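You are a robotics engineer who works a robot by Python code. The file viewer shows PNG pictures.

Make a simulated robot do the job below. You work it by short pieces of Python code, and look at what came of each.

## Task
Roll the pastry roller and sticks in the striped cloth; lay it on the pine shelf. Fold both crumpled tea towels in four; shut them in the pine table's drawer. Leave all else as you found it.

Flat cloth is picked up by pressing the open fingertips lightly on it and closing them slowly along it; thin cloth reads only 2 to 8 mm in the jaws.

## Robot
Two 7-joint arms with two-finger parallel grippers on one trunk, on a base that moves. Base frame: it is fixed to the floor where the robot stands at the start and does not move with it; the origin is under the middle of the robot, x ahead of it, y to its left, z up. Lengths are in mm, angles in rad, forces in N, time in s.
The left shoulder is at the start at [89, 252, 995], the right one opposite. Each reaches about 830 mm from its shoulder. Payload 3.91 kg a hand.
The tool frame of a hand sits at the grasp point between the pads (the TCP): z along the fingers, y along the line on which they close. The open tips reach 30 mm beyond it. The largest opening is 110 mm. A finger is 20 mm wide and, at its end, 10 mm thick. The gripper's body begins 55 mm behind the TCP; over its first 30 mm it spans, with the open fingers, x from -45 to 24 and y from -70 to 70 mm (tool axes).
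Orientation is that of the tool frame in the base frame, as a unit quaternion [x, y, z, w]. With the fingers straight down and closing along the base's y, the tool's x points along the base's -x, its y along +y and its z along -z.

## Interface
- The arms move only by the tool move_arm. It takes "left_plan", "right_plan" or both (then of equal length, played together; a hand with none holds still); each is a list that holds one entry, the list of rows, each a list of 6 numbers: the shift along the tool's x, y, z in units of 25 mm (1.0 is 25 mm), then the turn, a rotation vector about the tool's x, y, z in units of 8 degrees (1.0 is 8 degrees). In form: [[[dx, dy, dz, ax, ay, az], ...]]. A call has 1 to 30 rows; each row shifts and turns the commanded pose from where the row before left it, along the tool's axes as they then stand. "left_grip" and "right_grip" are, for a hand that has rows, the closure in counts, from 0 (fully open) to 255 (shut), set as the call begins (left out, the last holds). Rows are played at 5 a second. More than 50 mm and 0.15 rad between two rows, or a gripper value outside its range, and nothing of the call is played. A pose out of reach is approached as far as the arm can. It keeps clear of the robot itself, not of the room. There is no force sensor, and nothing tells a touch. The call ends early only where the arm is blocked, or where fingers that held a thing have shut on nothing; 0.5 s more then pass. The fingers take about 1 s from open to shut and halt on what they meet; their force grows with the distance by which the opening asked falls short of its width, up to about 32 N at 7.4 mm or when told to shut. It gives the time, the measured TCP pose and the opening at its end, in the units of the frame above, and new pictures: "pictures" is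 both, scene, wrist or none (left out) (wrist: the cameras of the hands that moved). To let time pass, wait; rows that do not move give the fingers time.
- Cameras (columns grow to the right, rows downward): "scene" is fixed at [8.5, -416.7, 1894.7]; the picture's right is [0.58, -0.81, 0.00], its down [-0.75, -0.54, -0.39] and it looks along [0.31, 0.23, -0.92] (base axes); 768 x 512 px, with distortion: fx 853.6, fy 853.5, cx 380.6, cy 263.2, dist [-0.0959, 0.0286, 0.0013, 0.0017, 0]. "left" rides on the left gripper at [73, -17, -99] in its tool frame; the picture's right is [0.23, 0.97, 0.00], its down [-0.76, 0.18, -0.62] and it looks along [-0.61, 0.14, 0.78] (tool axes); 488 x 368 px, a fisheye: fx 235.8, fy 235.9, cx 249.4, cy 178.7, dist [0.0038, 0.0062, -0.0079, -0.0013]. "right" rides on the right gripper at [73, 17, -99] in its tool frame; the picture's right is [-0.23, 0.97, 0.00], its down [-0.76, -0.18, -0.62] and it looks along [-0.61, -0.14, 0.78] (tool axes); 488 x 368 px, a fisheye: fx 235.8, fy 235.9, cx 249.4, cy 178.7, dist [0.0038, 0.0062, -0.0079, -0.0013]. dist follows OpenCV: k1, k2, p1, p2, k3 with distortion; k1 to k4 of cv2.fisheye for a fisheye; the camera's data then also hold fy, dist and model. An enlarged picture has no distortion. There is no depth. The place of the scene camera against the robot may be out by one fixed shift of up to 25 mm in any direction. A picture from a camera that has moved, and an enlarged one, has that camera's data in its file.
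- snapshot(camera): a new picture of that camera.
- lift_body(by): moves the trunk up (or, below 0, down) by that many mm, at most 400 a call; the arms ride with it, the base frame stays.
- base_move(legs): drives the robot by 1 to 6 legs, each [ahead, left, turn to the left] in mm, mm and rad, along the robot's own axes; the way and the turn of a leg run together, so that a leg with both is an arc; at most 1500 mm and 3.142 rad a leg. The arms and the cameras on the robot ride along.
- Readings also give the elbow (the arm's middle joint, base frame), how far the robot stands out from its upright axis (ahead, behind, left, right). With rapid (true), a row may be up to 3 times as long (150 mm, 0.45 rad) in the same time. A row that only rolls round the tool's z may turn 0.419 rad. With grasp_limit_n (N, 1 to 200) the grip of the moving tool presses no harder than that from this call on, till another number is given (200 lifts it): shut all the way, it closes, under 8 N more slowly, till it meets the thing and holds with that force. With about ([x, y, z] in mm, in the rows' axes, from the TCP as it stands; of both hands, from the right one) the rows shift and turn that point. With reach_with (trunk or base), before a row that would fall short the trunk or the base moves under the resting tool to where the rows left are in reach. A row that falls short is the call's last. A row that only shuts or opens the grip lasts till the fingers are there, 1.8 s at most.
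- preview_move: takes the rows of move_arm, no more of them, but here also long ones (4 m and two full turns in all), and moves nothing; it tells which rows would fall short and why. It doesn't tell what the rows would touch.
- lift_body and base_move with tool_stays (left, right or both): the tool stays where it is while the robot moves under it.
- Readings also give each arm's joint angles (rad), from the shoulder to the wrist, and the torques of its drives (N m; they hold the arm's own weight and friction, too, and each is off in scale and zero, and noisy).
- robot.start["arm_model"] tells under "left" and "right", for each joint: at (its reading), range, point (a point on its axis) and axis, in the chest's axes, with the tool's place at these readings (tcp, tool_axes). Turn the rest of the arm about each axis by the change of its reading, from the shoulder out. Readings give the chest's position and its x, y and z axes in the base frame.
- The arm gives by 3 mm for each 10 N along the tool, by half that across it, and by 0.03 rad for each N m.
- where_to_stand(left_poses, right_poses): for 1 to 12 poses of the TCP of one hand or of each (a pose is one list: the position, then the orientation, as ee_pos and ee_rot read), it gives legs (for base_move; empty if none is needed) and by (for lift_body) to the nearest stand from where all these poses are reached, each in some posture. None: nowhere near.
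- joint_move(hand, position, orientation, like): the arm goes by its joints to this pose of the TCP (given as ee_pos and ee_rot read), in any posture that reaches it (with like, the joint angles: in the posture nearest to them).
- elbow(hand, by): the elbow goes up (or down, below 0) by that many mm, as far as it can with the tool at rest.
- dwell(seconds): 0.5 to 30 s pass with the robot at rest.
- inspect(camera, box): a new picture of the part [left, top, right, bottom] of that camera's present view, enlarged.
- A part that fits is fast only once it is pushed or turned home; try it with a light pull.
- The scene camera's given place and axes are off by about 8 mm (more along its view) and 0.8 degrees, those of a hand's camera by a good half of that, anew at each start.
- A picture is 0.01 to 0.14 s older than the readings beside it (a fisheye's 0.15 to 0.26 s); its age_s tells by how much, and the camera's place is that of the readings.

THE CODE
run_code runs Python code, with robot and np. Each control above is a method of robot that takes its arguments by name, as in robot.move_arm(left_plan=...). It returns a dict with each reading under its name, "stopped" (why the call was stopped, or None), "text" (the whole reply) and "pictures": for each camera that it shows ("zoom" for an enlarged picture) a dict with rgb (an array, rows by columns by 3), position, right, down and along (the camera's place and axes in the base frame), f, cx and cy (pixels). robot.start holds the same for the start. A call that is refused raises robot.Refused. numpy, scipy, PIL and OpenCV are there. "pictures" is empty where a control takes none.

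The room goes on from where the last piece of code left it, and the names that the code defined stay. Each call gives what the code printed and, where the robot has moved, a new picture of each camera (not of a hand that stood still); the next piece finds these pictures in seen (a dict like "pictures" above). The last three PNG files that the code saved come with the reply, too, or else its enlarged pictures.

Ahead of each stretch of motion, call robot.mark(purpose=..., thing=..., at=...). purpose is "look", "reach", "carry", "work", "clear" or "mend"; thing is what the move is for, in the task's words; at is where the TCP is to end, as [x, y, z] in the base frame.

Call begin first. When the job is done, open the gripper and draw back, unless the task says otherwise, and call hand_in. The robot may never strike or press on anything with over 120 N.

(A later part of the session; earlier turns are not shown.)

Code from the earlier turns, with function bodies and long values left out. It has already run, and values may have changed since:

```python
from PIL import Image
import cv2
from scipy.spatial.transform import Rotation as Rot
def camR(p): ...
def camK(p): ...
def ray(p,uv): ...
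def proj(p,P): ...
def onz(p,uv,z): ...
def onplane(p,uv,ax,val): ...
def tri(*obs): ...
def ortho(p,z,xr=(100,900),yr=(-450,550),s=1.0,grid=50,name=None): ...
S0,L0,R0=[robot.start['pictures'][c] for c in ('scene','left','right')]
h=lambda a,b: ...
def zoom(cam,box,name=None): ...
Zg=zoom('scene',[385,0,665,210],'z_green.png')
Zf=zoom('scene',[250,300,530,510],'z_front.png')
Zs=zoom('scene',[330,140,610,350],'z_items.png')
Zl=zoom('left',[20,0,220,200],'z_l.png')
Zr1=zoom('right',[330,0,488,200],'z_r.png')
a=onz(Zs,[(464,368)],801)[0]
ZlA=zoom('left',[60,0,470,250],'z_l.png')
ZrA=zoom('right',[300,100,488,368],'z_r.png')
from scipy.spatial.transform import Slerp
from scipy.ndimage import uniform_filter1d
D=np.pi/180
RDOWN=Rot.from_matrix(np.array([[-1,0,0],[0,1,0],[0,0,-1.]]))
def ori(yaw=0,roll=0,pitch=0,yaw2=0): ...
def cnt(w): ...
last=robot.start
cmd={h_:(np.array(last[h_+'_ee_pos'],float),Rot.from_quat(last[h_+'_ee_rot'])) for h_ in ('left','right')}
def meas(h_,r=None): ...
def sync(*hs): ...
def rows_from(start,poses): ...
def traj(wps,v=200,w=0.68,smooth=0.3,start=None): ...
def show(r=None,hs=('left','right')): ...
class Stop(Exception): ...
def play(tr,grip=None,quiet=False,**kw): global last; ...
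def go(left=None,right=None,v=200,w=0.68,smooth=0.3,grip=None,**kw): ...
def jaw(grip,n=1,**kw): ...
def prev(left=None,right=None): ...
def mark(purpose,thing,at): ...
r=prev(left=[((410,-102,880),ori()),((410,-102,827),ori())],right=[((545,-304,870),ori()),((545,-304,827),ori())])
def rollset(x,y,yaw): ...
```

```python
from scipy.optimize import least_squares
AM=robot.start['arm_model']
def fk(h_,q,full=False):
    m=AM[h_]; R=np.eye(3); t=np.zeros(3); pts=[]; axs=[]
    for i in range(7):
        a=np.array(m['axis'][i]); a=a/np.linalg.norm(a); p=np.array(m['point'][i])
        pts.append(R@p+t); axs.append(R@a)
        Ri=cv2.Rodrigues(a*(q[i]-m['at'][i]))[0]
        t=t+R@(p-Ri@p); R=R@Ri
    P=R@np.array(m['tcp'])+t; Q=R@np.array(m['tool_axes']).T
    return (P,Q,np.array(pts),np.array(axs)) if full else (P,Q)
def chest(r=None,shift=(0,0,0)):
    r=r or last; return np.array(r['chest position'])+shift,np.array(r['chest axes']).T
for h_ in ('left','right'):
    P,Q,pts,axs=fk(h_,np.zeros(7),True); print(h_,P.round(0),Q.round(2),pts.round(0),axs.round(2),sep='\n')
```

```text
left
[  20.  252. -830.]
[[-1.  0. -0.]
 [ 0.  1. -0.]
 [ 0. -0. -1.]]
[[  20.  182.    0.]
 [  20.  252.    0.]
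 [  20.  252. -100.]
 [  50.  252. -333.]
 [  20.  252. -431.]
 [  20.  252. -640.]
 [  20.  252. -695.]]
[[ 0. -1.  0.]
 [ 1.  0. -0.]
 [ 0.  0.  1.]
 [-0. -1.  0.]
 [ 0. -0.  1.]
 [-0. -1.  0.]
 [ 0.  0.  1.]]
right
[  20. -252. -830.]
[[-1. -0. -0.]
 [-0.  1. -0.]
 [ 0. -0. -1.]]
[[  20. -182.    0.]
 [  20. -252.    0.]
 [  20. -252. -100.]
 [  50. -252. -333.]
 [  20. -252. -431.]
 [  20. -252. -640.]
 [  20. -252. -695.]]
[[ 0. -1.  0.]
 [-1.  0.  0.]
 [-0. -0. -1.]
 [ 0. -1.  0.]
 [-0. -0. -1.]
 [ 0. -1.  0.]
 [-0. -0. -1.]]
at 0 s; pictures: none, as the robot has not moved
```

```python
RNG=np.array(AM['left']['range'])
def Rx(a): c,s=np.cos(a),np.sin(a); return np.array([[1,0,0],[0,c,-s],[0,s,c]])
def Ry(a): c,s=np.cos(a),np.sin(a); return np.array([[c,0,s],[0,1,0],[-s,0,c]])
def Rz(a): c,s=np.cos(a),np.sin(a); return np.array([[c,-s,0],[s,c,0],[0,0,1]])
MIR=np.diag([1,-1,1.]); T0=np.diag([-1,1,-1.])
_q4=np.linspace(0.1,2.52,400); _w=[np.array([30,0,-333.])+Ry(-a)@np.array([-30,0,-307.]) for a in _q4]; _d=np.linalg.norm(_w,axis=1); _i=_d.argmax()
def wrap(a): return (a+np.pi)%(2*np.pi)-np.pi
def iks(h_,p,R,ch,step=0.06):
    C,A=ch; P=A.T@(np.array(p,float)-C); Q=A.T@R.as_matrix()
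    if h_=='right': P=MIR@P; Q=MIR@Q@MIR
    W=P-190*Q[:,2]-np.array([20,252,0.]); d=np.linalg.norm(W)
    if d>_d.max() or d<_d[-1]: return []
    q4=np.interp(-d,-_d[_i:],_q4[_i:]); w0=np.array([30,0,-333.])+Ry(-q4)@np.array([-30,0,-307.]); out=[]
    for q3 in np.arange(-2.56,2.57,step):
        w=Rz(q3)@w0; r=np.hypot(w[1],w[2])
        if abs(W[1])>r: continue
        b=np.arctan2(w[2],w[1])
        for sg in (1,-1):
            q2=wrap(sg*np.arccos(W[1]/r)-b)
            if not RNG[1,0]<=q2<=RNG[1,1]: continue
            u=Rx(q2)@w; q1=wrap(np.arctan2(W[2],W[0])-np.arctan2(u[2],u[0]))
            if not RNG[0,0]<=q1<=RNG[0,1]: continue
            R3=Ry(-q1)@Rx(q2)@Rz(q3); M=(R3@Ry(-q4)).T@Q@T0
            for s6 in (1,-1):
                be=s6*np.arccos(np.clip(M[2,2],-1,1)); sb=np.sin(be)
                q5=np.arctan2(M[1,2]/sb,M[0,2]/sb); q7=np.arctan2(M[2,1]/sb,-M[2,0]/sb); q=np.array([q1,q2,q3,q4,q5,-be,q7])
                mg=np.min(np.minimum(q-RNG[:,0],RNG[:,1]-q)[[0,1,2,4,5,6]])
                if mg<0: continue
                E=np.array([20,252,0.])+R3@np.array([30,0,-333.])
                if h_=='right': E=MIR@E
                out.append((q,C+A@E,mg))
    return out
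CH0=chest(robot.start)
for h_ in ('left','right'):
    s_=iks(h_,*meas(h_),CH0,0.02); q0=np.array(last[h_+'_joint angles']); b=min(s_,key=lambda x:np.abs(x[0]-q0).sum()); print(h_,b[0].round(2),q0,b[1].round(0))
def summ(h_,p,R,ch,zmin=880):
    s_=[x for x in iks(h_,p,R,ch) if x[1][2]>zmin and x[0][5]>0]
    if not s_: return 'NONE'
    b=max(s_,key=lambda x:x[2]); return f"mg {b[2]:.2f} q {b[0].round(1)} E {b[1].round(0)} Ez {min(x[1][2] for x in s_):.0f}..{max(x[1][2] for x in s_):.0f}"
for sh in [(-80,90,0),(-40,90,0)]:
  ch=chest(robot.start,sh)
  for xl,xr in ((320,480),(480,320)):
    print('shift',sh,'xl',xl,'xr',xr)
    for h_,x in (('left',xl),('right',xr)):
        for p,R in [((x,-40,826),ori())]+[rollset(x,70,0)[i] for i in (1,3)]:
            print('  ',h_,np.round(p),summ(h_,p,R,ch))
```

```text
left [ 2.62  0.31 -1.46  1.76 -1.13  1.72 -1.63] [ 2.623  0.309 -1.466  1.756 -1.129  1.716 -1.634] [ 386.  324. 1131.]
right [ 0.8   1.84  0.26  1.95 -1.14  1.86 -2.69] [ 0.796  1.84   0.264  1.951 -1.143  1.864 -2.686] [ 101. -571. 1095.]
shift (-80, 90, 0) xl 320 xr 480
   left [320 -40 826] mg 0.27 q [ 2.3 -0.1 -1.6  1.6 -1.5  1.5 -1.4] E [ 333.  268. 1026.] Ez 912..1190
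   left [320.  61. 838.] mg 0.29 q [ 2.5 -0.1 -1.8  1.7 -1.2  1.7 -1.5] E [ 320.  276. 1097.] Ez 1021..1192
   left [320.  88. 831.] mg 1.14 q [ 1.8  0.7 -1.4  2.2 -1.7  0.8 -1.7] E [259. 544. 905.] Ez 893..1180
   right [480 -40 826] mg 0.56 q [ 2.4  0.5 -1.8  1.6 -1.4  1.5 -2.1] E [ 311. -296. 1048.] Ez 901..1185
   right [480.  61. 838.] mg 0.76 q [ 2.2  0.5 -1.5  1.6 -1.4  1.2 -2. ] E [ 320. -283.  999.] Ez 884..1183
   right [480.  88. 831.] NONE
shift (-80, 90, 0) xl 480 xr 320
   left [480 -40 826] mg 0.13 q [ 2.3 -0.3 -1.6  0.9 -1.5  1.6 -2. ] E [ 321.  224. 1013.] Ez 928..1088
   left [480.  61. 838.] mg 0.19 q [ 2.4 -0.2 -1.8  1.  -1.4  1.8 -2. ] E [ 325.  245. 1045.] Ez 1001..1113
   left [480.  88. 831.] mg 0.73 q [ 1.8  0.5 -1.2  1.6 -1.3  1.  -2.3] E [293. 484. 890.] Ez 890..1136
   right [320 -40 826] mg 0.55 q [ 2.4  0.7 -1.7  2.2 -1.5  1.5 -1.6] E [ 284. -345. 1048.] Ez 893..1193
   right [320.  61. 838.] mg 0.80 q [ 2.2  0.6 -1.5  2.2 -1.6  1.2 -1.5] E [ 300. -327.  987.] Ez 881..1198
   right [320.  88. 831.] mg 0.03 q [ 2.6 -0.3 -2.1  1.5 -1.1  2.  -1.6] E [ 299.  -25. 1089.] Ez 1089..1105
shift (-40, 90, 0) xl 320 xr 480
   left [320 -40 826] mg 0.25 q [ 2.3 -0.1 -1.6  1.7 -1.5  1.5 -1.3] E [ 372.  264. 1031.] Ez 898..1189
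   left [320.  61. 838.] mg 0.29 q [ 2.5 -0.1 -1.8  1.8 -1.2  1.7 -1.3] E [ 362.  275. 1091.] Ez 1024..1188
   left [320.  88. 831.] mg 1.03 q [ 1.9  0.8 -1.5  2.4 -1.8  0.7 -1.5] E [300. 551. 924.] Ez 885..1188
   right [480 -40 826] mg 0.56 q [ 2.4  0.6 -1.8  1.8 -1.4  1.4 -1.9] E [ 342. -313. 1051.] Ez 906..1203
   right [480.  61. 838.] mg 0.77 q [ 2.2  0.5 -1.5  1.8 -1.4  1.2 -1.9] E [ 353. -300.  987.] Ez 887..1202
   right [480.  88. 831.] NONE
shift (-40, 90, 0) xl 480 xr 320
   left [480 -40 826] mg 0.21 q [ 2.3 -0.2 -1.6  1.1 -1.5  1.6 -1.8] E [ 369.  248. 1016.] Ez 912..1128
   left [480.  61. 838.] mg 0.24 q [ 2.5 -0.2 -1.9  1.2 -1.3  1.8 -1.9] E [ 364.  260. 1071.] Ez 1012..1147
   left [480.  88. 831.] mg 0.86 q [ 1.8  0.6 -1.2  1.8 -1.4  0.9 -2.1] E [321. 502. 884.] Ez 884..1151
   right [320 -40 826] mg 0.55 q [ 2.4  0.7 -1.7  2.4 -1.5  1.4 -1.5] E [ 322. -346. 1052.] Ez 888..1190
   right [320.  61. 838.] mg 0.80 q [ 2.2  0.6 -1.5  2.3 -1.6  1.2 -1.4] E [ 340. -327.  987.] Ez 890..1197
   right [320.  88. 831.] mg 0.03 q [ 2.6 -0.3 -2.   1.6 -1.   2.  -1.4] E [ 339.  -25. 1089.] Ez 1089..1108
at 0 s; pictures: none, as the robot has not moved
```

```python
def prev_at(b,left=None,right=None):
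    Z=Rot.from_euler('z',-b[2]*D); f=lambda L: None if L is None else [(Z.apply(np.array(p,float)-[b[0],b[1],0]),Z*R) for p,R in L]
    return prev(f(left),f(right))
def rs(x,y,yaw,phs):
    out=[]
    for ph in phs:
        R=ori(yaw=yaw,roll=ph); out.append((np.array([x,y,819])-R.apply([0,0,22]),R))
    return out
for b in [(-90,70,0),(-130,70,0),(-90,110,0)]:
  for xl,xr in ((485,315),(315,485)):
    print('---',b,xl,xr)
    prev_at(b,left=[((xl,100,900),ori()),((xl,-35,826),ori()),((xl,30,900),ori())]+rs(xl,70,0,(-35,0,20,35,45)),right=[((xr,-250,900),ori()),((xr,-35,826),ori()),((xr,30,900),ori())]+rs(xr,70,0,(-35,0,20,35,45)))
print('foot plate',onz(Zr1,[(108,78),(143,68),(105,190),(132,187)],10).round(0))
print('leg foot',onz(Zr1,[(66,270),(78,400)],0).round(0))
```

```text
--- (-90, 70, 0) 485 315
left hand would fall short: row 4 (row 4: the arm would meet the robot's body; short by 14.0 mm and 0.122 rad; another posture of the arm reaches the last pose; with reach_with the robot looks for a place from which the rows are in reach)
right hand would fall short: row 3, 4, 5, 6, 7, 8 (row 3: joint 2 at its end (1 is at the shoulder); short by 93.0 mm and 0.0 rad; the last pose is in reach with the trunk moved by 100.0 mm; with reach_with the robot looks for a place from which the rows are in reach)
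--- (-90, 70, 0) 315 485
right hand would fall short: row 2, 3, 4, 5, 6, 7, 8 (row 2: joint 2 at its end (1 is at the shoulder); short by 68.0 mm and 0.0 rad; no clear posture reaches the last pose from here; it does with the base 0.0 mm ahead and 100.0 to the left; it does with the tool turned by [0.524, 0.0, 0.0] rad about the base axes; with reach_with the robot looks for a place from which the rows are in reach)
--- (-130, 70, 0) 485 315
left hand would fall short: row 2, 4, 5 (row 2: the arm would meet the robot's body; short by 37.0 mm and 0.0 rad; another posture of the arm reaches the last pose; with reach_with the robot looks for a place from which the rows are in reach)
right hand would fall short: row 3, 4, 5, 6, 7, 8 (row 3: joint 2 at its end (1 is at the shoulder); short by 99.0 mm and 0.0 rad; the last pose is in reach with the trunk moved by 150.0 mm; with reach_with the robot looks for a place from which the rows are in reach)
--- (-130, 70, 0) 315 485
right hand would fall short: row 2, 3, 4, 5, 6, 7, 8 (row 2: joint 2 at its end (1 is at the shoulder); short by 110.0 mm and 0.0 rad; no clear posture reaches the last pose from here; it does with the base 71.0 mm ahead and 71.0 to the left; it does with the tool turned by [0.367, -0.262, 0.262] rad about the base axes; with reach_with the robot looks for a place from which the rows are in reach)
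--- (-90, 110, 0) 485 315
left hand would fall short: row 2, 3, 4, 5 (row 2: the arm would meet the robot's body; short by 50.0 mm and 0.0 rad; another posture of the arm reaches the last pose; with reach_with the robot looks for a place from which the rows are in reach)
right hand would fall short: row 3, 4, 5, 6, 7, 8 (row 3: joint 2 at its end (1 is at the shoulder); short by 33.0 mm and 0.0 rad; the last pose is in reach with the trunk moved by 100.0 mm; with reach_with the robot looks for a place from which the rows are in reach)
--- (-90, 110, 0) 315 485
left hand would fall short: row 4 (row 4: the arm would meet the robot's body; short by 13.0 mm and 0.122 rad; another posture of the arm reaches the last pose; with reach_with the robot looks for a place from which the rows are in reach)
right hand would fall short: row 2, 3, 4, 5, 6, 7, 8 (row 2: joint 2 at its end (1 is at the shoulder); short by 24.0 mm and 0.0 rad; no clear posture reaches the last pose from here; it does with the base 0.0 mm ahead and 100.0 to the left; it does with the tool turned by [0.262, 0.0, 0.0] rad about the base axes; with reach_with the robot looks for a place from which the rows are in reach)
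foot plate [[ -93. -145.   10.]
 [ -86.  -54.   10.]
 [ 105. -156.   10.]
 [ 118.  -70.   10.]]
leg foot [[ 273. -304.    0.]
 [ 817. -307.    0.]]
at 0 s; pictures: scene
```

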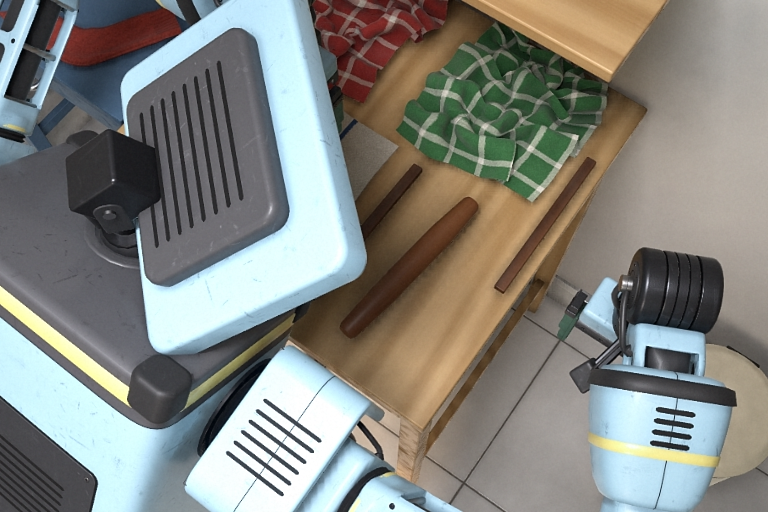

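```python
def fkw(h_,q,ch=None):
    C,A=ch or chest(); P,Q,pts,axs=fk(h_,q,True); return C+A@P,A@Q,C+pts@A.T
tgt=np.array([545,-304.5,880])
sol=[x for x in iks('right',tgt,ori(),CH0,0.15) if x[0][5]>0 and x[0][1]<1.57]
for x in sol: print(x[0].round(2),x[1].round(0),round(x[2],2))
q0=np.array(last['right_joint angles'])
for ez in (960,1010,1050):
    qb=min(sol,key=lambda x:abs(x[1][2]-ez)+(1000 if x[1][1]>-300 else 0))[0]; print('goal',qb.round(2))
    for s_ in np.linspace(0,1,7):
        P,Q,pts=fkw('right',q0+(qb-q0)*s_); print('   ',P.round(0),'z axis',Q[:,2].round(2),'wrist',pts[5].round(0),'elbow',pts[3].round(0))
```

```text
[ 2.94  0.75 -2.41  1.71 -1.07  1.25 -2.49] [ 294. -464. 1152.] 0.03
[ 2.85  0.81 -2.26  1.71 -1.16  1.34 -2.44] [ 296. -478. 1128.] 0.12
[ 2.75  0.86 -2.11  1.71 -1.24  1.42 -2.41] [ 299. -487. 1105.] 0.22
[ 2.64  0.89 -1.96  1.71 -1.31  1.5  -2.39] [ 302. -494. 1084.] 0.32
[ 2.54  0.91 -1.81  1.71 -1.37  1.57 -2.37] [ 305. -498. 1063.] 0.43
[ 2.43  0.93 -1.66  1.71 -1.42  1.64 -2.36] [ 308. -500. 1043.] 0.36
[ 2.32  0.93 -1.51  1.71 -1.48  1.71 -2.35] [ 311. -500. 1023.] 0.29
[ 2.21  0.92 -1.36  1.71 -1.53  1.79 -2.34] [ 314. -498. 1003.] 0.22
[ 2.1   0.9  -1.21  1.71 -1.59  1.86 -2.34] [ 318. -495.  983.] 0.15
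[ 2.    0.87 -1.06  1.71 -1.66  1.94 -2.35] [ 322. -489.  962.] 0.07
goal [ 2.    0.87 -1.06  1.71 -1.66  1.94 -2.35]
    [ 373. -467. 1004.] z axis [-0.01 -0.   -1.  ] wrist [ 375. -467. 1194.] elbow [ 101. -571. 1095.]
    [ 382. -488.  964.] z axis [ 0.01  0.1  -0.99] wrist [ 381. -507. 1153.] elbow [ 103. -583. 1040.]
    [ 405. -484.  922.] z axis [ 0.    0.18 -0.98] wrist [ 404. -519. 1109.] elbow [ 126. -584.  991.]
    [ 438. -457.  889.] z axis [-0.02  0.23 -0.97] wrist [ 441. -500. 1074.] elbow [ 166. -574.  955.]
    [ 476. -413.  871.] z axis [-0.04  0.21 -0.98] wrist [ 483. -453. 1056.] elbow [ 217. -555.  936.]
    [ 513. -359.  868.] z axis [-0.04  0.14 -0.99] wrist [ 521. -385. 1056.] elbow [ 272. -526.  939.]
    [ 545. -304.  880.] z axis [-0. -0. -1.] wrist [ 545. -304. 1070.] elbow [ 322. -489.  962.]
goal [ 2.21  0.92 -1.36  1.71 -1.53  1.79 -2.34]
    [ 373. -467. 1004.] z axis [-0.01 -0.   -1.  ] wrist [ 375. -467. 1194.] elbow [ 101. -571. 1095.]
    [ 383. -485.  961.] z axis [ 0.01  0.12 -0.99] wrist [ 381. -509. 1150.] elbow [ 101. -583. 1042.]
    [ 407. -477.  919.] z axis [ 0.01  0.22 -0.97] wrist [ 406. -519. 1104.] elbow [ 124. -584.  996.]
    [ 442. -445.  887.] z axis [-0.01  0.27 -0.96] wrist [ 445. -496. 1070.] elbow [ 166. -576.  964.]
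    [ 480. -398.  870.] z axis [-0.04  0.25 -0.97] wrist [ 488. -446. 1053.] elbow [ 217. -558.  954.]
    [ 515. -347.  868.] z axis [-0.04  0.16 -0.99] wrist [ 523. -378. 1056.] elbow [ 270. -531.  968.]
    [ 545. -304.  880.] z axis [-0. -0. -1.] wrist [ 545. -304. 1070.] elbow [ 314. -498. 1003.]
goal [ 2.43  0.93 -1.66  1.71 -1.42  1.64 -2.36]
    [ 373. -467. 1004.] z axis [-0.01 -0.   -1.  ] wrist [ 375. -467. 1194.] elbow [ 101. -571. 1095.]
    [ 384. -482.  958.] z axis [ 0.01  0.15 -0.99] wrist [ 382. -511. 1146.] elbow [ 100. -583. 1042.]
    [ 411. -467.  914.] z axis [ 0.01  0.27 -0.96] wrist [ 409. -518. 1097.] elbow [ 125. -584.  996.]
    [ 448. -428.  882.] z axis [-0.02  0.32 -0.95] wrist [ 451. -489. 1062.] elbow [ 169. -575.  969.]
    [ 485. -377.  867.] z axis [-0.05  0.3  -0.95] wrist [ 494. -434. 1048.] elbow [ 222. -557.  968.]
    [ 517. -331.  867.] z axis [-0.05  0.19 -0.98] wrist [ 527. -367. 1053.] elbow [ 272. -531.  994.]
    [ 545. -304.  880.] z axis [-0. -0. -1.] wrist [ 545. -304. 1070.] elbow [ 308. -500. 1043.]
at 0 s; pictures: none, as the robot has not moved
```

```python
mark('reach','sticks',(535,-304.5,890))
last=robot.joint_move(hand='right',position=[535,-304.5,890],orientation=[float(x) for x in ori().as_quat()],like=[2.43,0.93,-1.66,1.71,-1.42,1.64,-2.36])
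cmd['right']=(np.array([535,-304.5,890.]),ori()); show()
mark('reach','sticks',(410,-102,880))
go(left=[((410,-102,880),ori())],right=[((548,-304.5,870),ori())],grip={'left':38,'right':38});
```

```text
left: pos [433.1  25.3 999.2] err [0.  0.1 0. ] rot err [0. 0. 0.] w 110.0 elbow [383.8, 325.0, 1133.0]
     q [2.627, 0.309, -1.47, 1.756, -1.126, 1.714, -1.635] tq [16.66, 1.4, 8.5, -2.25, -0.03, -0.02, 0.07]
  right: pos [ 535.  -304.3  890.2] err [0.  0.2 0.2] rot err [ 0.2  0.1 -0.1] w 110.0 elbow [301.2, -504.0, 1050.9]
     q [2.47, 0.944, -1.682, 1.745, -1.391, 1.649, -2.34] tq [14.39, -2.18, 9.5, -2.13, -0.03, 0.09, -0.02]
  t 4.2 stopped None chest [72.7, 0.2, 1006.8] base [1.3, -0.8, -0.003]
  left: pos [ 409.8 -102.3  880. ] err [-0.2 -0.3  0. ] rot err [-0.1  0.1  0.2] w 38.0 elbow [408.1, 206.1, 1083.1]
     q [2.466, -0.047, -1.613, 1.623, -1.304, 1.503, -1.482] tq [16.08, 2.96, 8.94, -1.32, -0.04, -0.03, 0.1]
  right: pos [ 547.8 -304.3  870. ] err [-0.2  0.2  0. ] rot err [-0.2  0.  -0.1] w 38.2 elbow [309.0, -499.1, 1044.1]
     q [2.426, 0.92, -1.695, 1.705, -1.429, 1.611, -2.36] tq [15.06, -1.31, 9.2, -1.82, -0.08, 0.01, -0.03]
  t 5.9 stopped None chest [72.3, 0.2, 1008.1] base [1.3, -0.8, -0.003]
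at 6 s; pictures: scene, right, left
```

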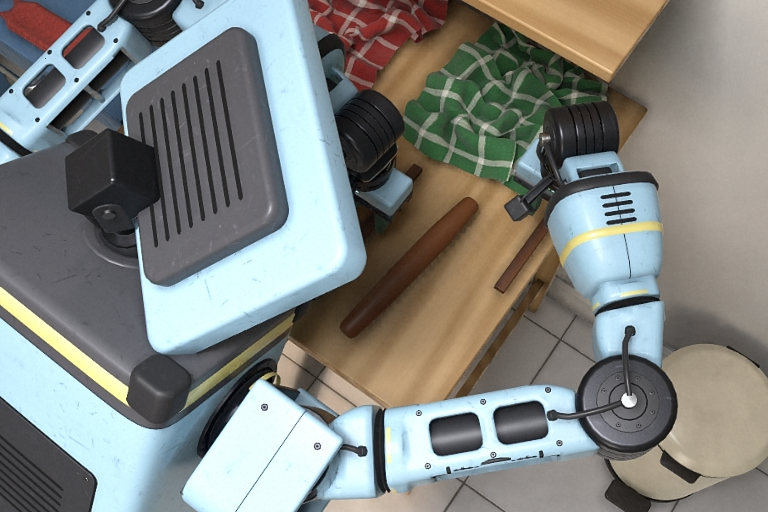

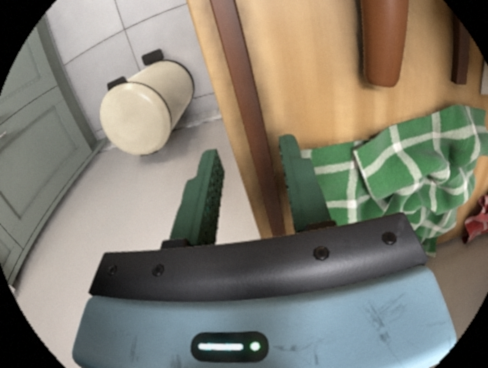

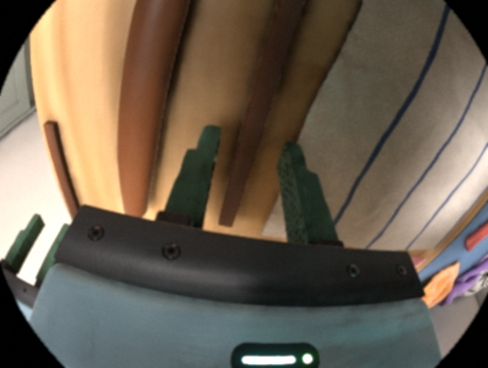

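```python
def tool2w(h_,pts,r=None):
    p,R=meas(h_,r); return p+R.apply(np.array(pts,float))
def draw(p,pts,name=None,col=(255,0,255),sc=2,im=None):
    if im is None: im=cv2.resize(p['rgb'],None,fx=sc,fy=sc,interpolation=cv2.INTER_CUBIC)
    for u,v in proj(p,pts):
        if abs(u)<1e4 and abs(v)<1e4: cv2.circle(im,(int(round((u+.5)*sc-.5)),int(round((v+.5)*sc-.5))),3,col,-1)
    if name: Image.fromarray(im).save(name)
    return im
ims=[]
Z1={}
for h_ in ('left','right'):
    p=zoom(h_,[170,60,340,230]); Z1[h_]=p; w=last[h_+'_width']/2
    tips=tool2w(h_,[(sx*10,sy*(w+o),30) for sx in (1,-1) for sy in (1,-1) for o in (0,10)])
    ims.append(draw(p,tips,sc=1.5))
Image.fromarray(np.hstack(ims)).save('a.png')
L1=zoom('left',[40,0,440,220]); R1=zoom('right',[130,0,488,240])
a=ortho(L1,804,xr=(230,620),yr=(-340,20),s=2); b=ortho(R1,804,xr=(330,720),yr=(-400,-40),s=2)
Image.fromarray(np.hstack([a,b])).save('b.png')
Image.fromarray(cv2.resize(np.hstack([L1['rgb'],R1['rgb']]),None,fx=1.5,fy=1.5,interpolation=cv2.INTER_CUBIC)).save('c.png')
```

```text
at 6 s; pictures: a.png, b.png, c.png
```

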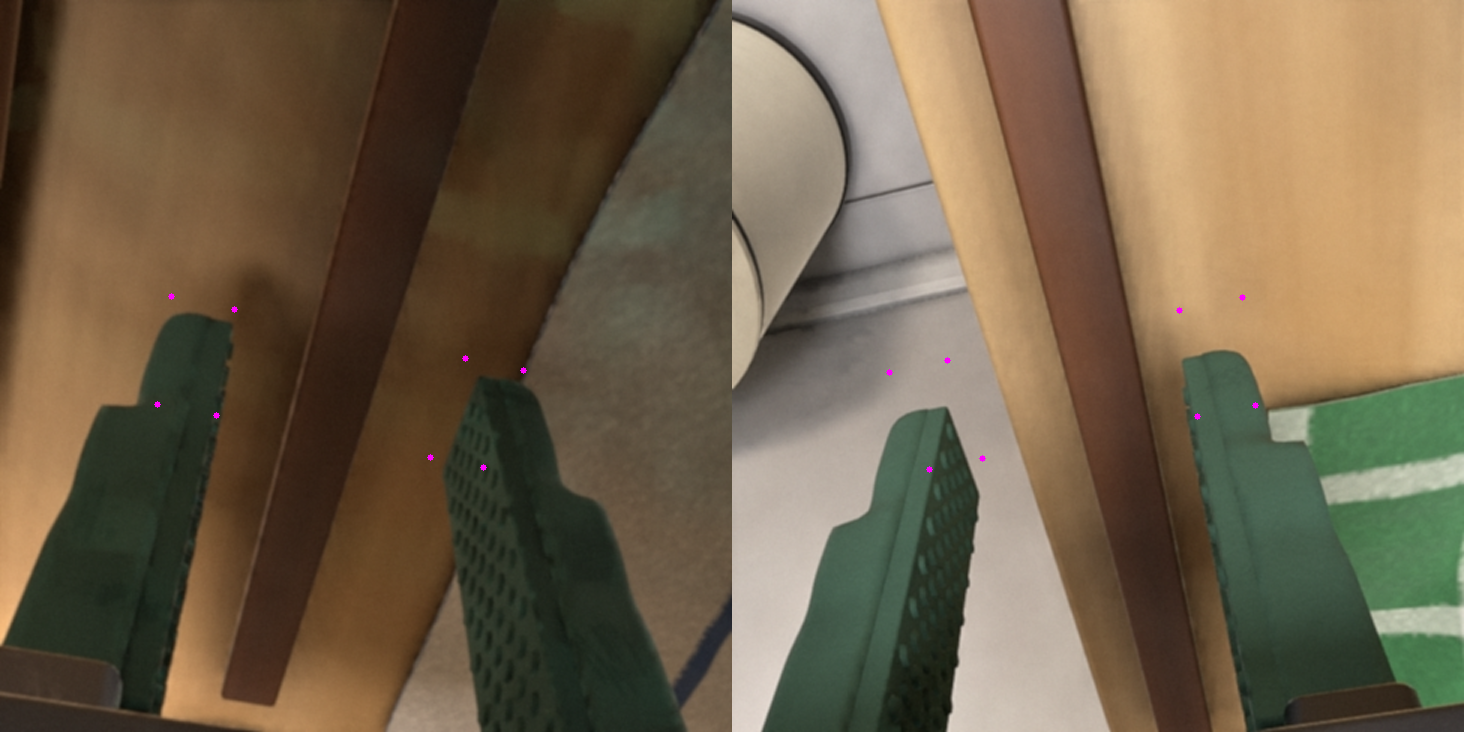

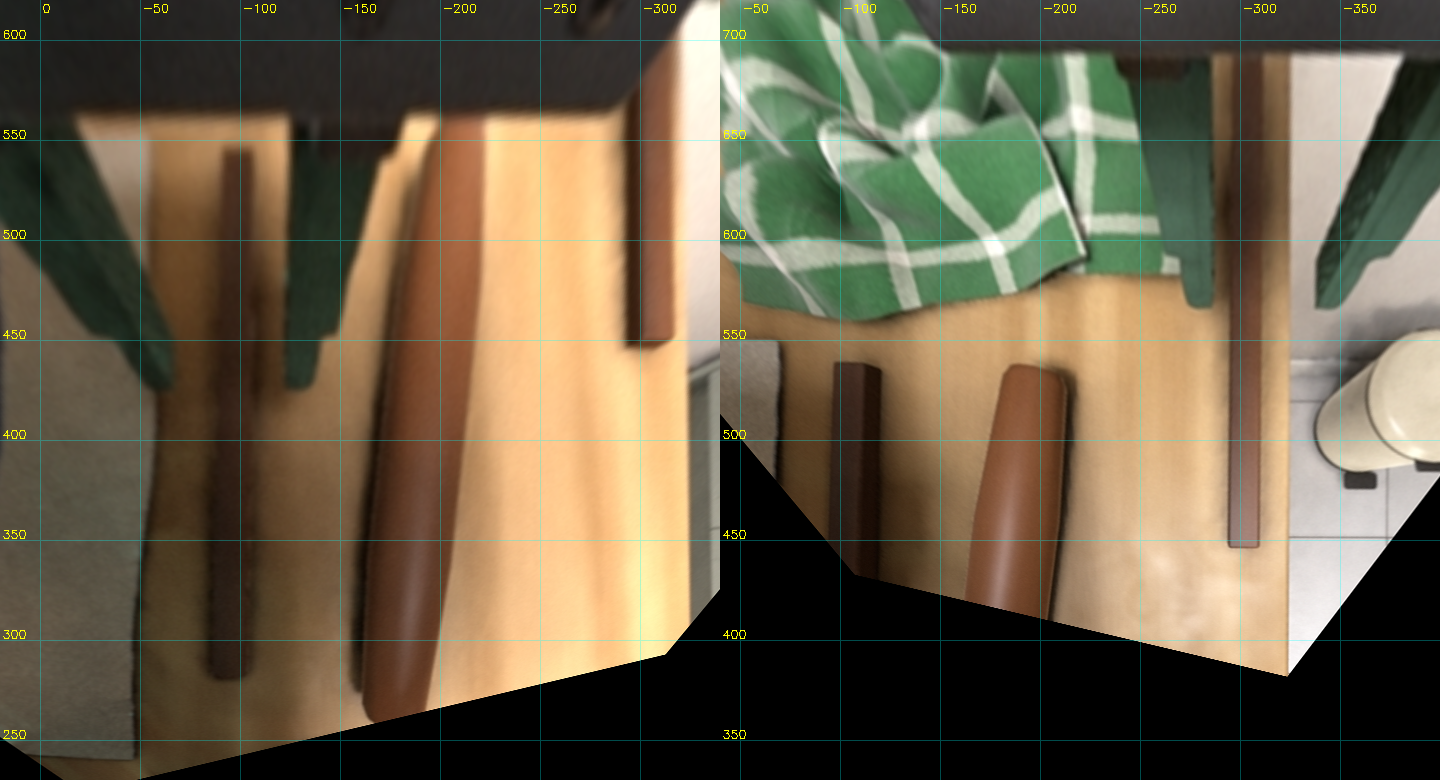

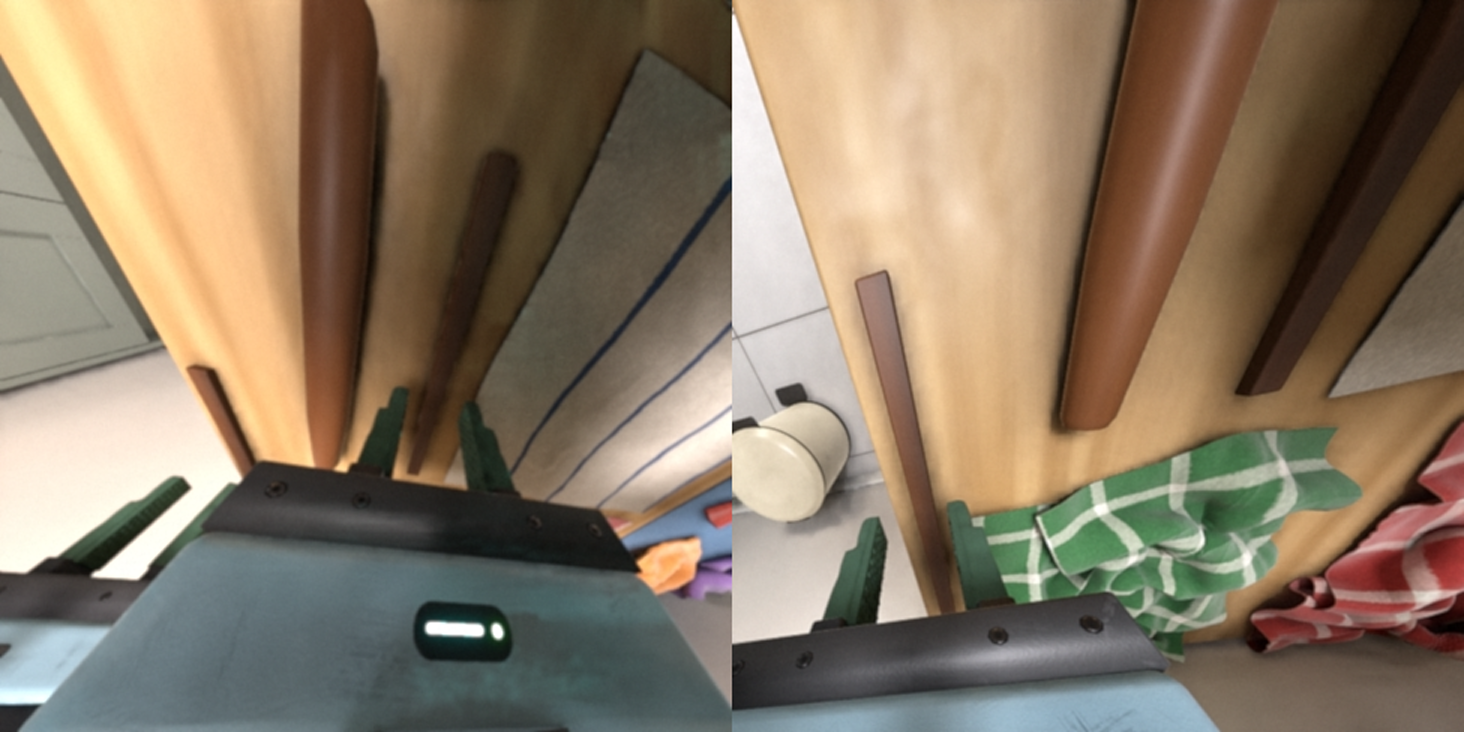

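```python
k15=lambda u,v,o=0:((u-o+.5)/1.5-.5,(v+.5)/1.5-.5)
OBS=[]  # (camname, picture, key of pose, point name or world xyz (finger), uv)
def addo(cam,p,key,pt,uv): OBS.append((cam,p,key,pt,uv))
for nm,lst in dict(
 P1=[('scene',Zs,'s',(441.5,356)),('left',Zl,'l0',(173,299)),('right',Zr1,'r0',(161,387)),('left',L1,'l1',k15(211,369)),('right',R1,'r1',k15(886,270,732))],
 P2=[('scene',Zs,'s',(464,368)),('left',Zl,'l0',(156,296)),('right',Zr1,'r0',(149,389)),('left',L1,'l1',k15(187,366)),('right',R1,'r1',k15(856,277,732))],
 P3=[('scene',Zs,'s',(246,59)),('left',Z1['left'],'l1',k15(274,705)),('right',R1,'r1',k15(1279,391,732)),('right',Zr1,'r0',(289,417))],
 P4=[('scene',Zs,'s',(267,72)),('left',Z1['left'],'l1',k15(222,697)),('right',R1,'r1',k15(1250,394,732))],
 P5=[('scene',Zs,'s',(210,18)),('left',Zl,'l0',(392,427)),('right',Zr1,'r0',(310,418)),('right',R1,'r1',k15(1328,397,732))],
 P6=[('left',Zl,'l0',(419,47)),('left',L1,'l1',k15(646,48))],
 P7=[('scene',Zg,'s',(70,322)),('left',Zl,'l0',(403,436)),('right',R1,'r1',k15(1337,428,732)),('right',Zr1,'r0',(312,427))],
 P8=[('scene',Zg,'s',(339,443)),('right',R1,'r1',k15(1035,516,732))],
 P9=[('scene',Zs,'s',(691,54)),('left',Zl,'l0',(246,467))],
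 ).items():
    for cam,p,key,uv in lst: addo(cam,p,key,nm,uv)
st=robot.start
for pt,uv in [((10,-55,30),h(323,235)),((10,55,30),h(678,308)),((-10,55,30),h(654,352))]: addo('left',L0,None,tool2w('left',[pt],st)[0],uv)
for pt,uv in [((10,-55,30),h(331,320)),((-10,-55,30),h(355,364)),((10,55,30),h(669,253)),((-10,55,30),h(671,302))]: addo('right',R0,None,tool2w('right',[pt],st)[0],uv)
for pt,uv in [((10,-19,30),k15(233,323)),((10,19,30),k15(478,377)),((-10,19,30),k15(444,472))]: addo('left',Z1['left'],None,tool2w('left',[pt])[0],uv)
for pt,uv in [((10,-19.1,30),k15(947,408,732)),((-10,-19.1,30),k15(979,495,732)),((10,19.1,30),k15(1184,360,732))]: addo('right',Z1['right'],None,tool2w('right',[pt])[0],uv)
def adj(p,x):
    q=dict(p); M=camR(p); q['position']=np.array(p['position'])+M.T@x[:3]; M2=cv2.Rodrigues(np.array(x[3:6])*D)[0]@M
    q['right'],q['down'],q['along']=M2; return q
def ba(extra=None):
    names=sorted({o[3] for o in OBS if isinstance(o[3],str)}); keys=sorted({o[2] for o in OBS if o[2] and o[0]!='scene'}); cams=['scene','left','right']
    X0=[tri(*[(o[1],o[4]) for o in OBS if isinstance(o[3],str) and o[3]==n])[0] for n in names]
    x0=np.r_[np.zeros(18+3*len(keys)),np.ravel(X0)]
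    def un(x): return {c:x[6*i:6*i+6] for i,c in enumerate(cams)},{k:x[18+3*i:21+3*i] for i,k in enumerate(keys)},{n:x[18+3*len(keys)+3*i:][:3] for i,n in enumerate(names)}
    def res(x):
        C,K,X=un(x); r=[]
        for cam,p,key,pt,uv in OBS:
            q=adj(p,C[cam])
            if key in K: q['position']=q['position']+K[key]
            P=X[pt] if isinstance(pt,str) else pt
            sg=1.0 if isinstance(pt,str) else max(1,p['f']/235*0.8)
            r+=list((proj(q,P)[0]-uv)/sg)
        r+=list(C['scene']/[14,14,18,.6,.6,.6])
        for c in cams[1:]: r+=list(C[c]/[3.5,3.5,4.5,.4,.4,.4])
        for k in K: r+=list(K[k]/1.8)
        if extra: r+=extra(X)
        return np.array(r)
    o=least_squares(res,x0,loss='soft_l1'); return un(o.x),res(o.x)
(CAL,KK,XX),rr=ba(lambda X:[(X['P1'][2]-X[k][2])/0.7 for k in ('P2','P3','P4','P9')]+[(X['P5'][2]-X['P6'][2])/1.])
for d in (CAL,KK,XX):
    for k,v in d.items(): print(k,v.round(2))
print(np.abs(rr[:2*len(OBS)]).round(1))
```

```text
scene [-1.6   4.78  1.33 -0.26  0.1  -0.24]
left [ 0.31 -3.86  7.71 -0.    0.55 -0.1 ]
right [-0.1  -7.06 -0.53 -0.01 -0.16 -0.02]
l0 [-0.27  0.42 -0.25]
l1 [-3.2  -0.63 -2.22]
r0 [0.61 1.06 0.13]
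r1 [ 1.97 -0.78  3.13]
P1 [ 442.21 -293.18  801.5 ]
P2 [ 442.05 -307.77  802.14]
P3 [536.35 -93.65 801.5 ]
P4 [ 535.38 -108.92  802.17]
P5 [549.21 -57.42 796.58]
P6 [241.75 -48.34 796.84]
P7 [570.73 -37.09 793.94]
P8 [ 591.35 -221.6   800.98]
P9 [ 694.65 -310.13  801.24]
[0.4 0.4 0.1 0.4 0.  0.1 2.2 0.7 0.4 1.1 0.3 1.3 0.5 0.6 1.3 0.4 0.3 0.2
 0.4 0.8 0.6 0.3 0.2 0.1 0.1 0.5 0.2 0.1 0.3 0.2 0.2 0.4 0.2 1.1 0.4 0.3
 1.  2.1 2.1 0.1 0.5 0.5 0.3 0.  0.3 0.1 0.7 0.  0.5 1.8 0.3 0.8 1.3 0.6
 0.4 0.1 0.3 0.8 0.2 0.3 1.3 0.  0.2 0.1 0.  0.5 0.2 1.7 0.8 0.1 0.3 0.6
 0.1 0.7 0.  1.9 0.4 0.  0.2 1.1 1.  1.4 0.4 1.5 0.6 1.1 2.5 1.3]
at 6 s; pictures: none, as the robot has not moved
```

```python
def fix(cam,p): return adj(p,CAL[cam])
def zm(cam,box,name=None): return fix(cam,zoom(cam,box,name))
mark('reach','sticks',(409,-99.5,821))
go(left=[((409,-99.5,835),ori(-1)),((409,-99.5,821),ori(-1))],right=[((550,-301.5,835),ori()),((550,-301.5,821),ori())],v=[120,35]);
```

```text
left: pos [409.3 -99.6 831.6] err [ 0.3 -0.1 10.6] rot err [ 0.1 -0.2 -0. ] w 38.2 elbow [414.0, 206.1, 1056.0]
     q [2.389, -0.049, -1.681, 1.653, -1.389, 1.442, -1.478] tq [8.25, -0.98, 1.29, 0.84, 0.09, -0.48, 0.07]
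  right: pos [ 549.  -301.   824.4] err [-1.   0.5  3.4] rot err [ 0.  -0.2 -0.1] w 38.2 elbow [312.0, -497.9, 1023.8]
     q [2.339, 0.918, -1.714, 1.716, -1.491, 1.527, -2.351] tq [12.21, -2.1, 7.56, -1.89, -0.23, -0.37, 0.01]
  t 7.3 stopped None chest [70.7, 0.5, 1008.3] base [1.3, -0.8, -0.003]
at 7 s; pictures: scene, right, left
```

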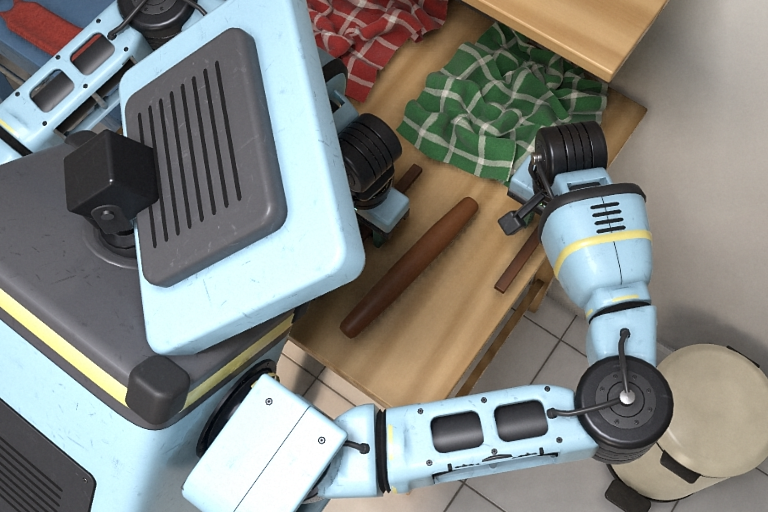

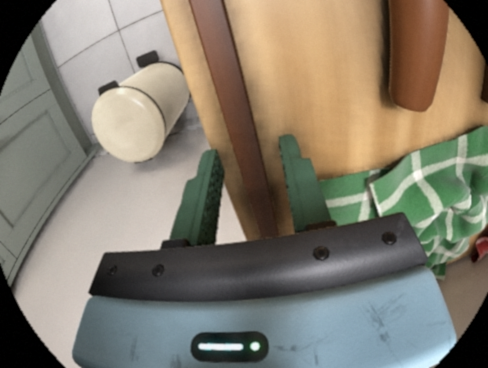

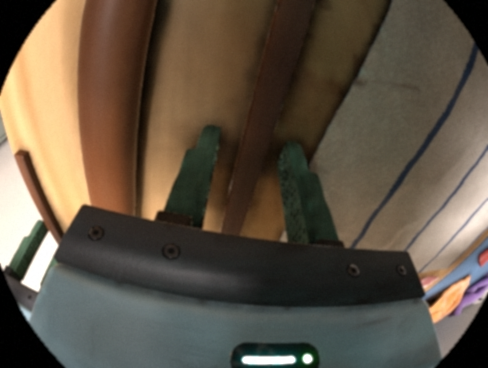

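```python
go(left=[((409,-99.5,833),None)],right=[((550,-301.5,826),None)],v=60,smooth=0.1)
jaw({'left':0,'right':0},grasp_limit_n=20);
```

```text
left: pos [409.2 -99.6 832.8] err [ 0.2 -0.1 -0.2] rot err [ 0.   0.1 -0. ] w 38.0 elbow [414.2, 207.0, 1056.9]
     q [2.391, -0.045, -1.674, 1.658, -1.386, 1.443, -1.478] tq [17.12, 2.81, 9.35, -0.79, 0.03, -0.05, 0.04]
  right: pos [ 550.4 -301.7  826.6] err [ 0.4 -0.2  0.6] rot err [-0.1 -0.1 -0.1] w 38.2 elbow [313.1, -498.1, 1024.9]
     q [2.344, 0.916, -1.71, 1.714, -1.489, 1.536, -2.351] tq [15.79, -1.65, 9.25, -1.58, -0.07, 0.06, -0.01]
  t 8.3 stopped None chest [72.1, 0.0, 1007.9] base [1.3, -0.8, -0.003]
  left: pos [409.3 -99.5 833.1] err [0.3 0.  0.1] rot err [ 0.   0.1 -0. ] w 15.1 elbow [414.2, 207.0, 1056.9]
     q [2.391, -0.045, -1.674, 1.658, -1.386, 1.443, -1.478] tq [16.37, 2.12, 9.14, -0.87, -0.06, -0.03, 0.11]
  right: pos [ 549.9 -300.9  825.6] err [-0.1  0.6 -0.4] rot err [-0.2 -0.1 -0.1] w 15.1 elbow [313.1, -498.1, 1024.9]
     q [2.342, 0.916, -1.709, 1.717, -1.491, 1.536, -2.347] tq [15.3, -1.13, 9.51, -1.59, -0.04, 0.06, -0.03]
  t 9.7 stopped None chest [72.1, 0.0, 1007.9] base [1.3, -0.8, -0.003]
at 10 s; pictures: scene, right, left
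```

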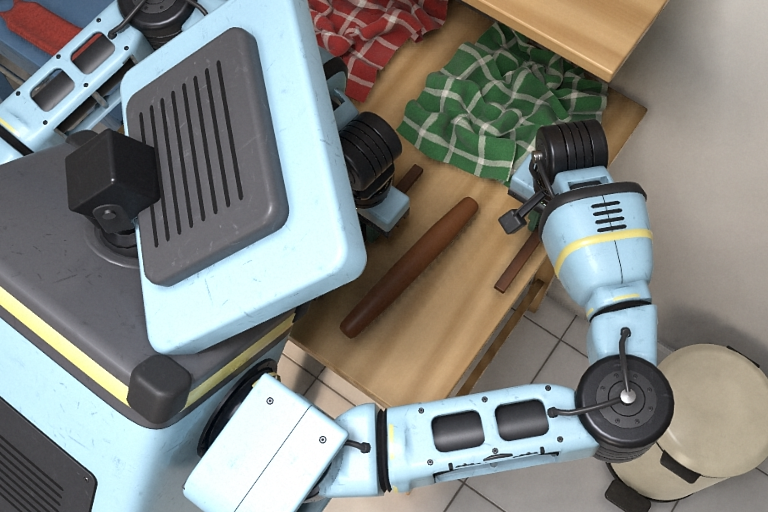

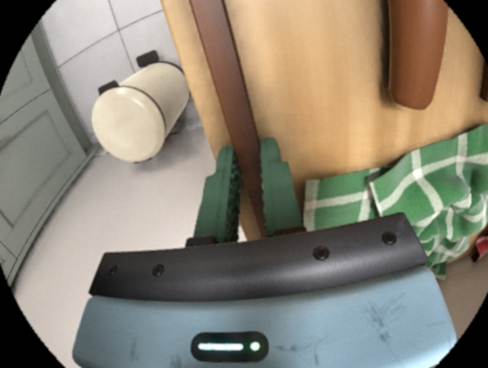

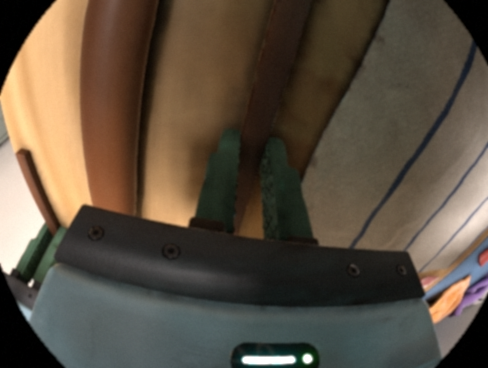

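```python
mark('carry','sticks',(438.5,108,835))
go(left=[((409,-95,885),ori(0)),((438.5,108,875),ori(90)),((438.5,108,845),ori(90)),((438.5,108,835),ori(90))],
   right=[((548,-298,880),ori(0)),((540,-190,882),ori(-85)),((540,-175,882),ori(-90)),((540,-170,882),ori(-90))],v=[150,200,100,35]);
```

```text
left: pos [439.2 108.1 834.6] err [ 0.7  0.1 -0.4] rot err [ 0.2 -0.  -0.2] w 15.1 elbow [372.0, 401.9, 1087.8]
     q [2.546, 0.553, -1.864, 2.066, -1.358, 1.344, -0.127] tq [16.01, -0.45, 8.54, -1.04, -0.03, -0.06, 0.05]
  right: pos [ 539.8 -169.8  882.2] err [-0.2  0.2  0.2] rot err [-0.2 -0.   0.3] w 15.1 elbow [364.1, -423.0, 1074.1]
     q [2.496, 0.627, -1.744, 1.712, -1.335, 1.545, -0.515] tq [16.6, -0.54, 9.32, -2.93, -0.05, 0.04, -0.08]
  t 13.6 stopped None chest [72.6, 0.1, 1006.8] base [1.3, -0.8, -0.003]
at 14 s; pictures: scene, right, left
```

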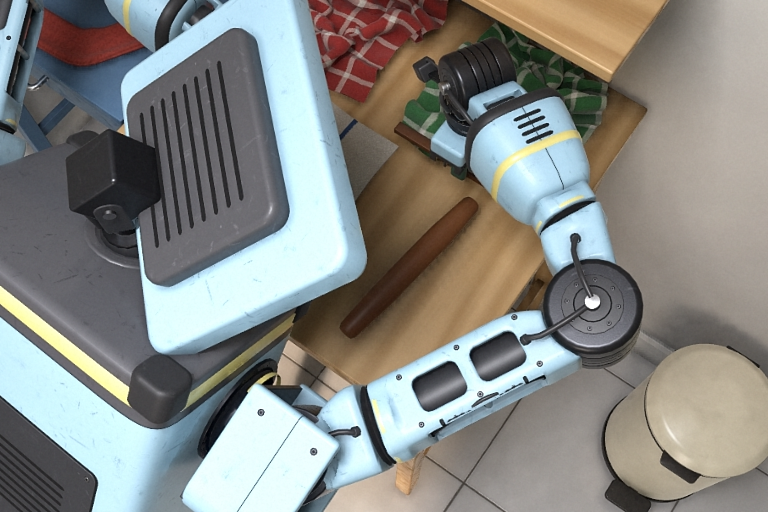

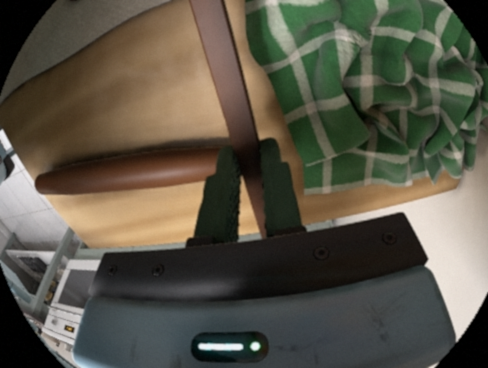

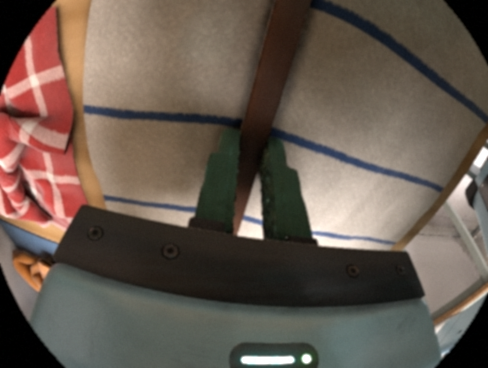

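```python
mark('clear','sticks',(470,115,905))
jaw({'left':24},quiet=True)
go(left=[((438.5,108,870),None),((480,112,905),None)],v=150,quiet=True)
mark('carry','sticks',(410,-62,882))
last=robot.base_move(legs=[[-130,109,0.003]]); print(last['text']); sync()
```

```text
t: 17.6
left_ee_pos: [348.1, 222.2, 905.0]
left_ee_rot: [0.71, -0.705, -0.001, 0.0]
left_width: 24.1
left_joint angles: [2.611, 0.541, -1.77, 1.874, -1.229, 1.491, -0.288]
left_joint torques: [17.05, -0.33, 8.85, -1.61, -0.02, -0.05, 0.08]
left_elbow: [232.0, 507.1, 1110.1]
right_ee_pos: [410.4, -59.5, 882.7]
right_ee_rot: [0.702, 0.712, -0.001, 0.001]
right_width: 15.1
right_joint angles: [2.496, 0.627, -1.744, 1.712, -1.335, 1.545, -0.515]
right_joint torques: [16.98, -0.79, 9.13, -2.53, -0.13, 0.05, 0.0]
right_elbow: [237.0, -314.0, 1073.8]
trunk travel left (down, up): [-254.0, 260.0]
robot x, y, heading: [-134.4, 104.7, 0.007]
stands out: [600.0, 320.0, 460.0, 490.0]
chest position: [-58.6, 106.7, 1006.7]
chest axes: [[0.8091, 0.0064, -0.5877], [-0.008, 1.0, -0.0001], [0.5877, 0.0048, 0.8091]]
at 18 s; pictures: scene, right, left
```

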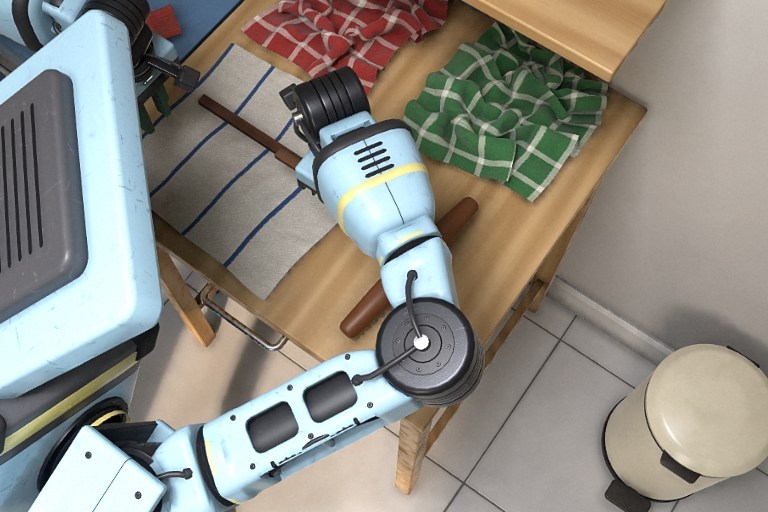

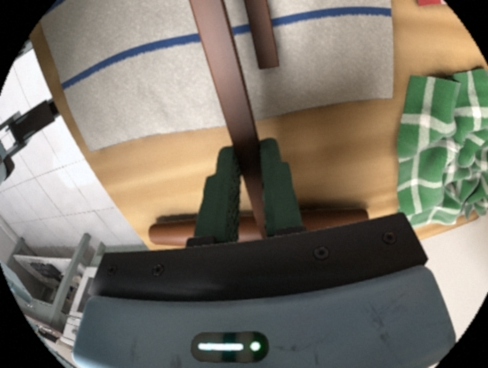

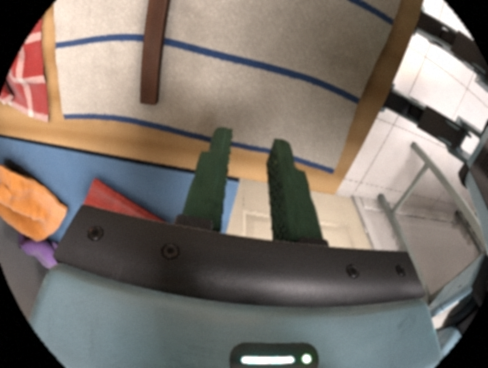

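```python
ZT=797
S2=zm('scene',[130,10,400,360]); L2=zm('left',[20,0,420,200]); R2=zm('right',[40,0,460,250])
H2=zm('scene',[150,240,330,360],'handle.png')
a=ortho(S2,805,xr=(200,620),yr=(-120,330),s=1.2); b=ortho(L2,808,xr=(200,620),yr=(-120,330),s=1.2); c=ortho(R2,803,xr=(200,620),yr=(-280,170),s=1.2)
Image.fromarray(np.hstack([a,b,c])).save('a.png')
print(S2['rgb'].shape)
```

```text
(512, 768, 3)
at 18 s; pictures: handle.png, a.png
```

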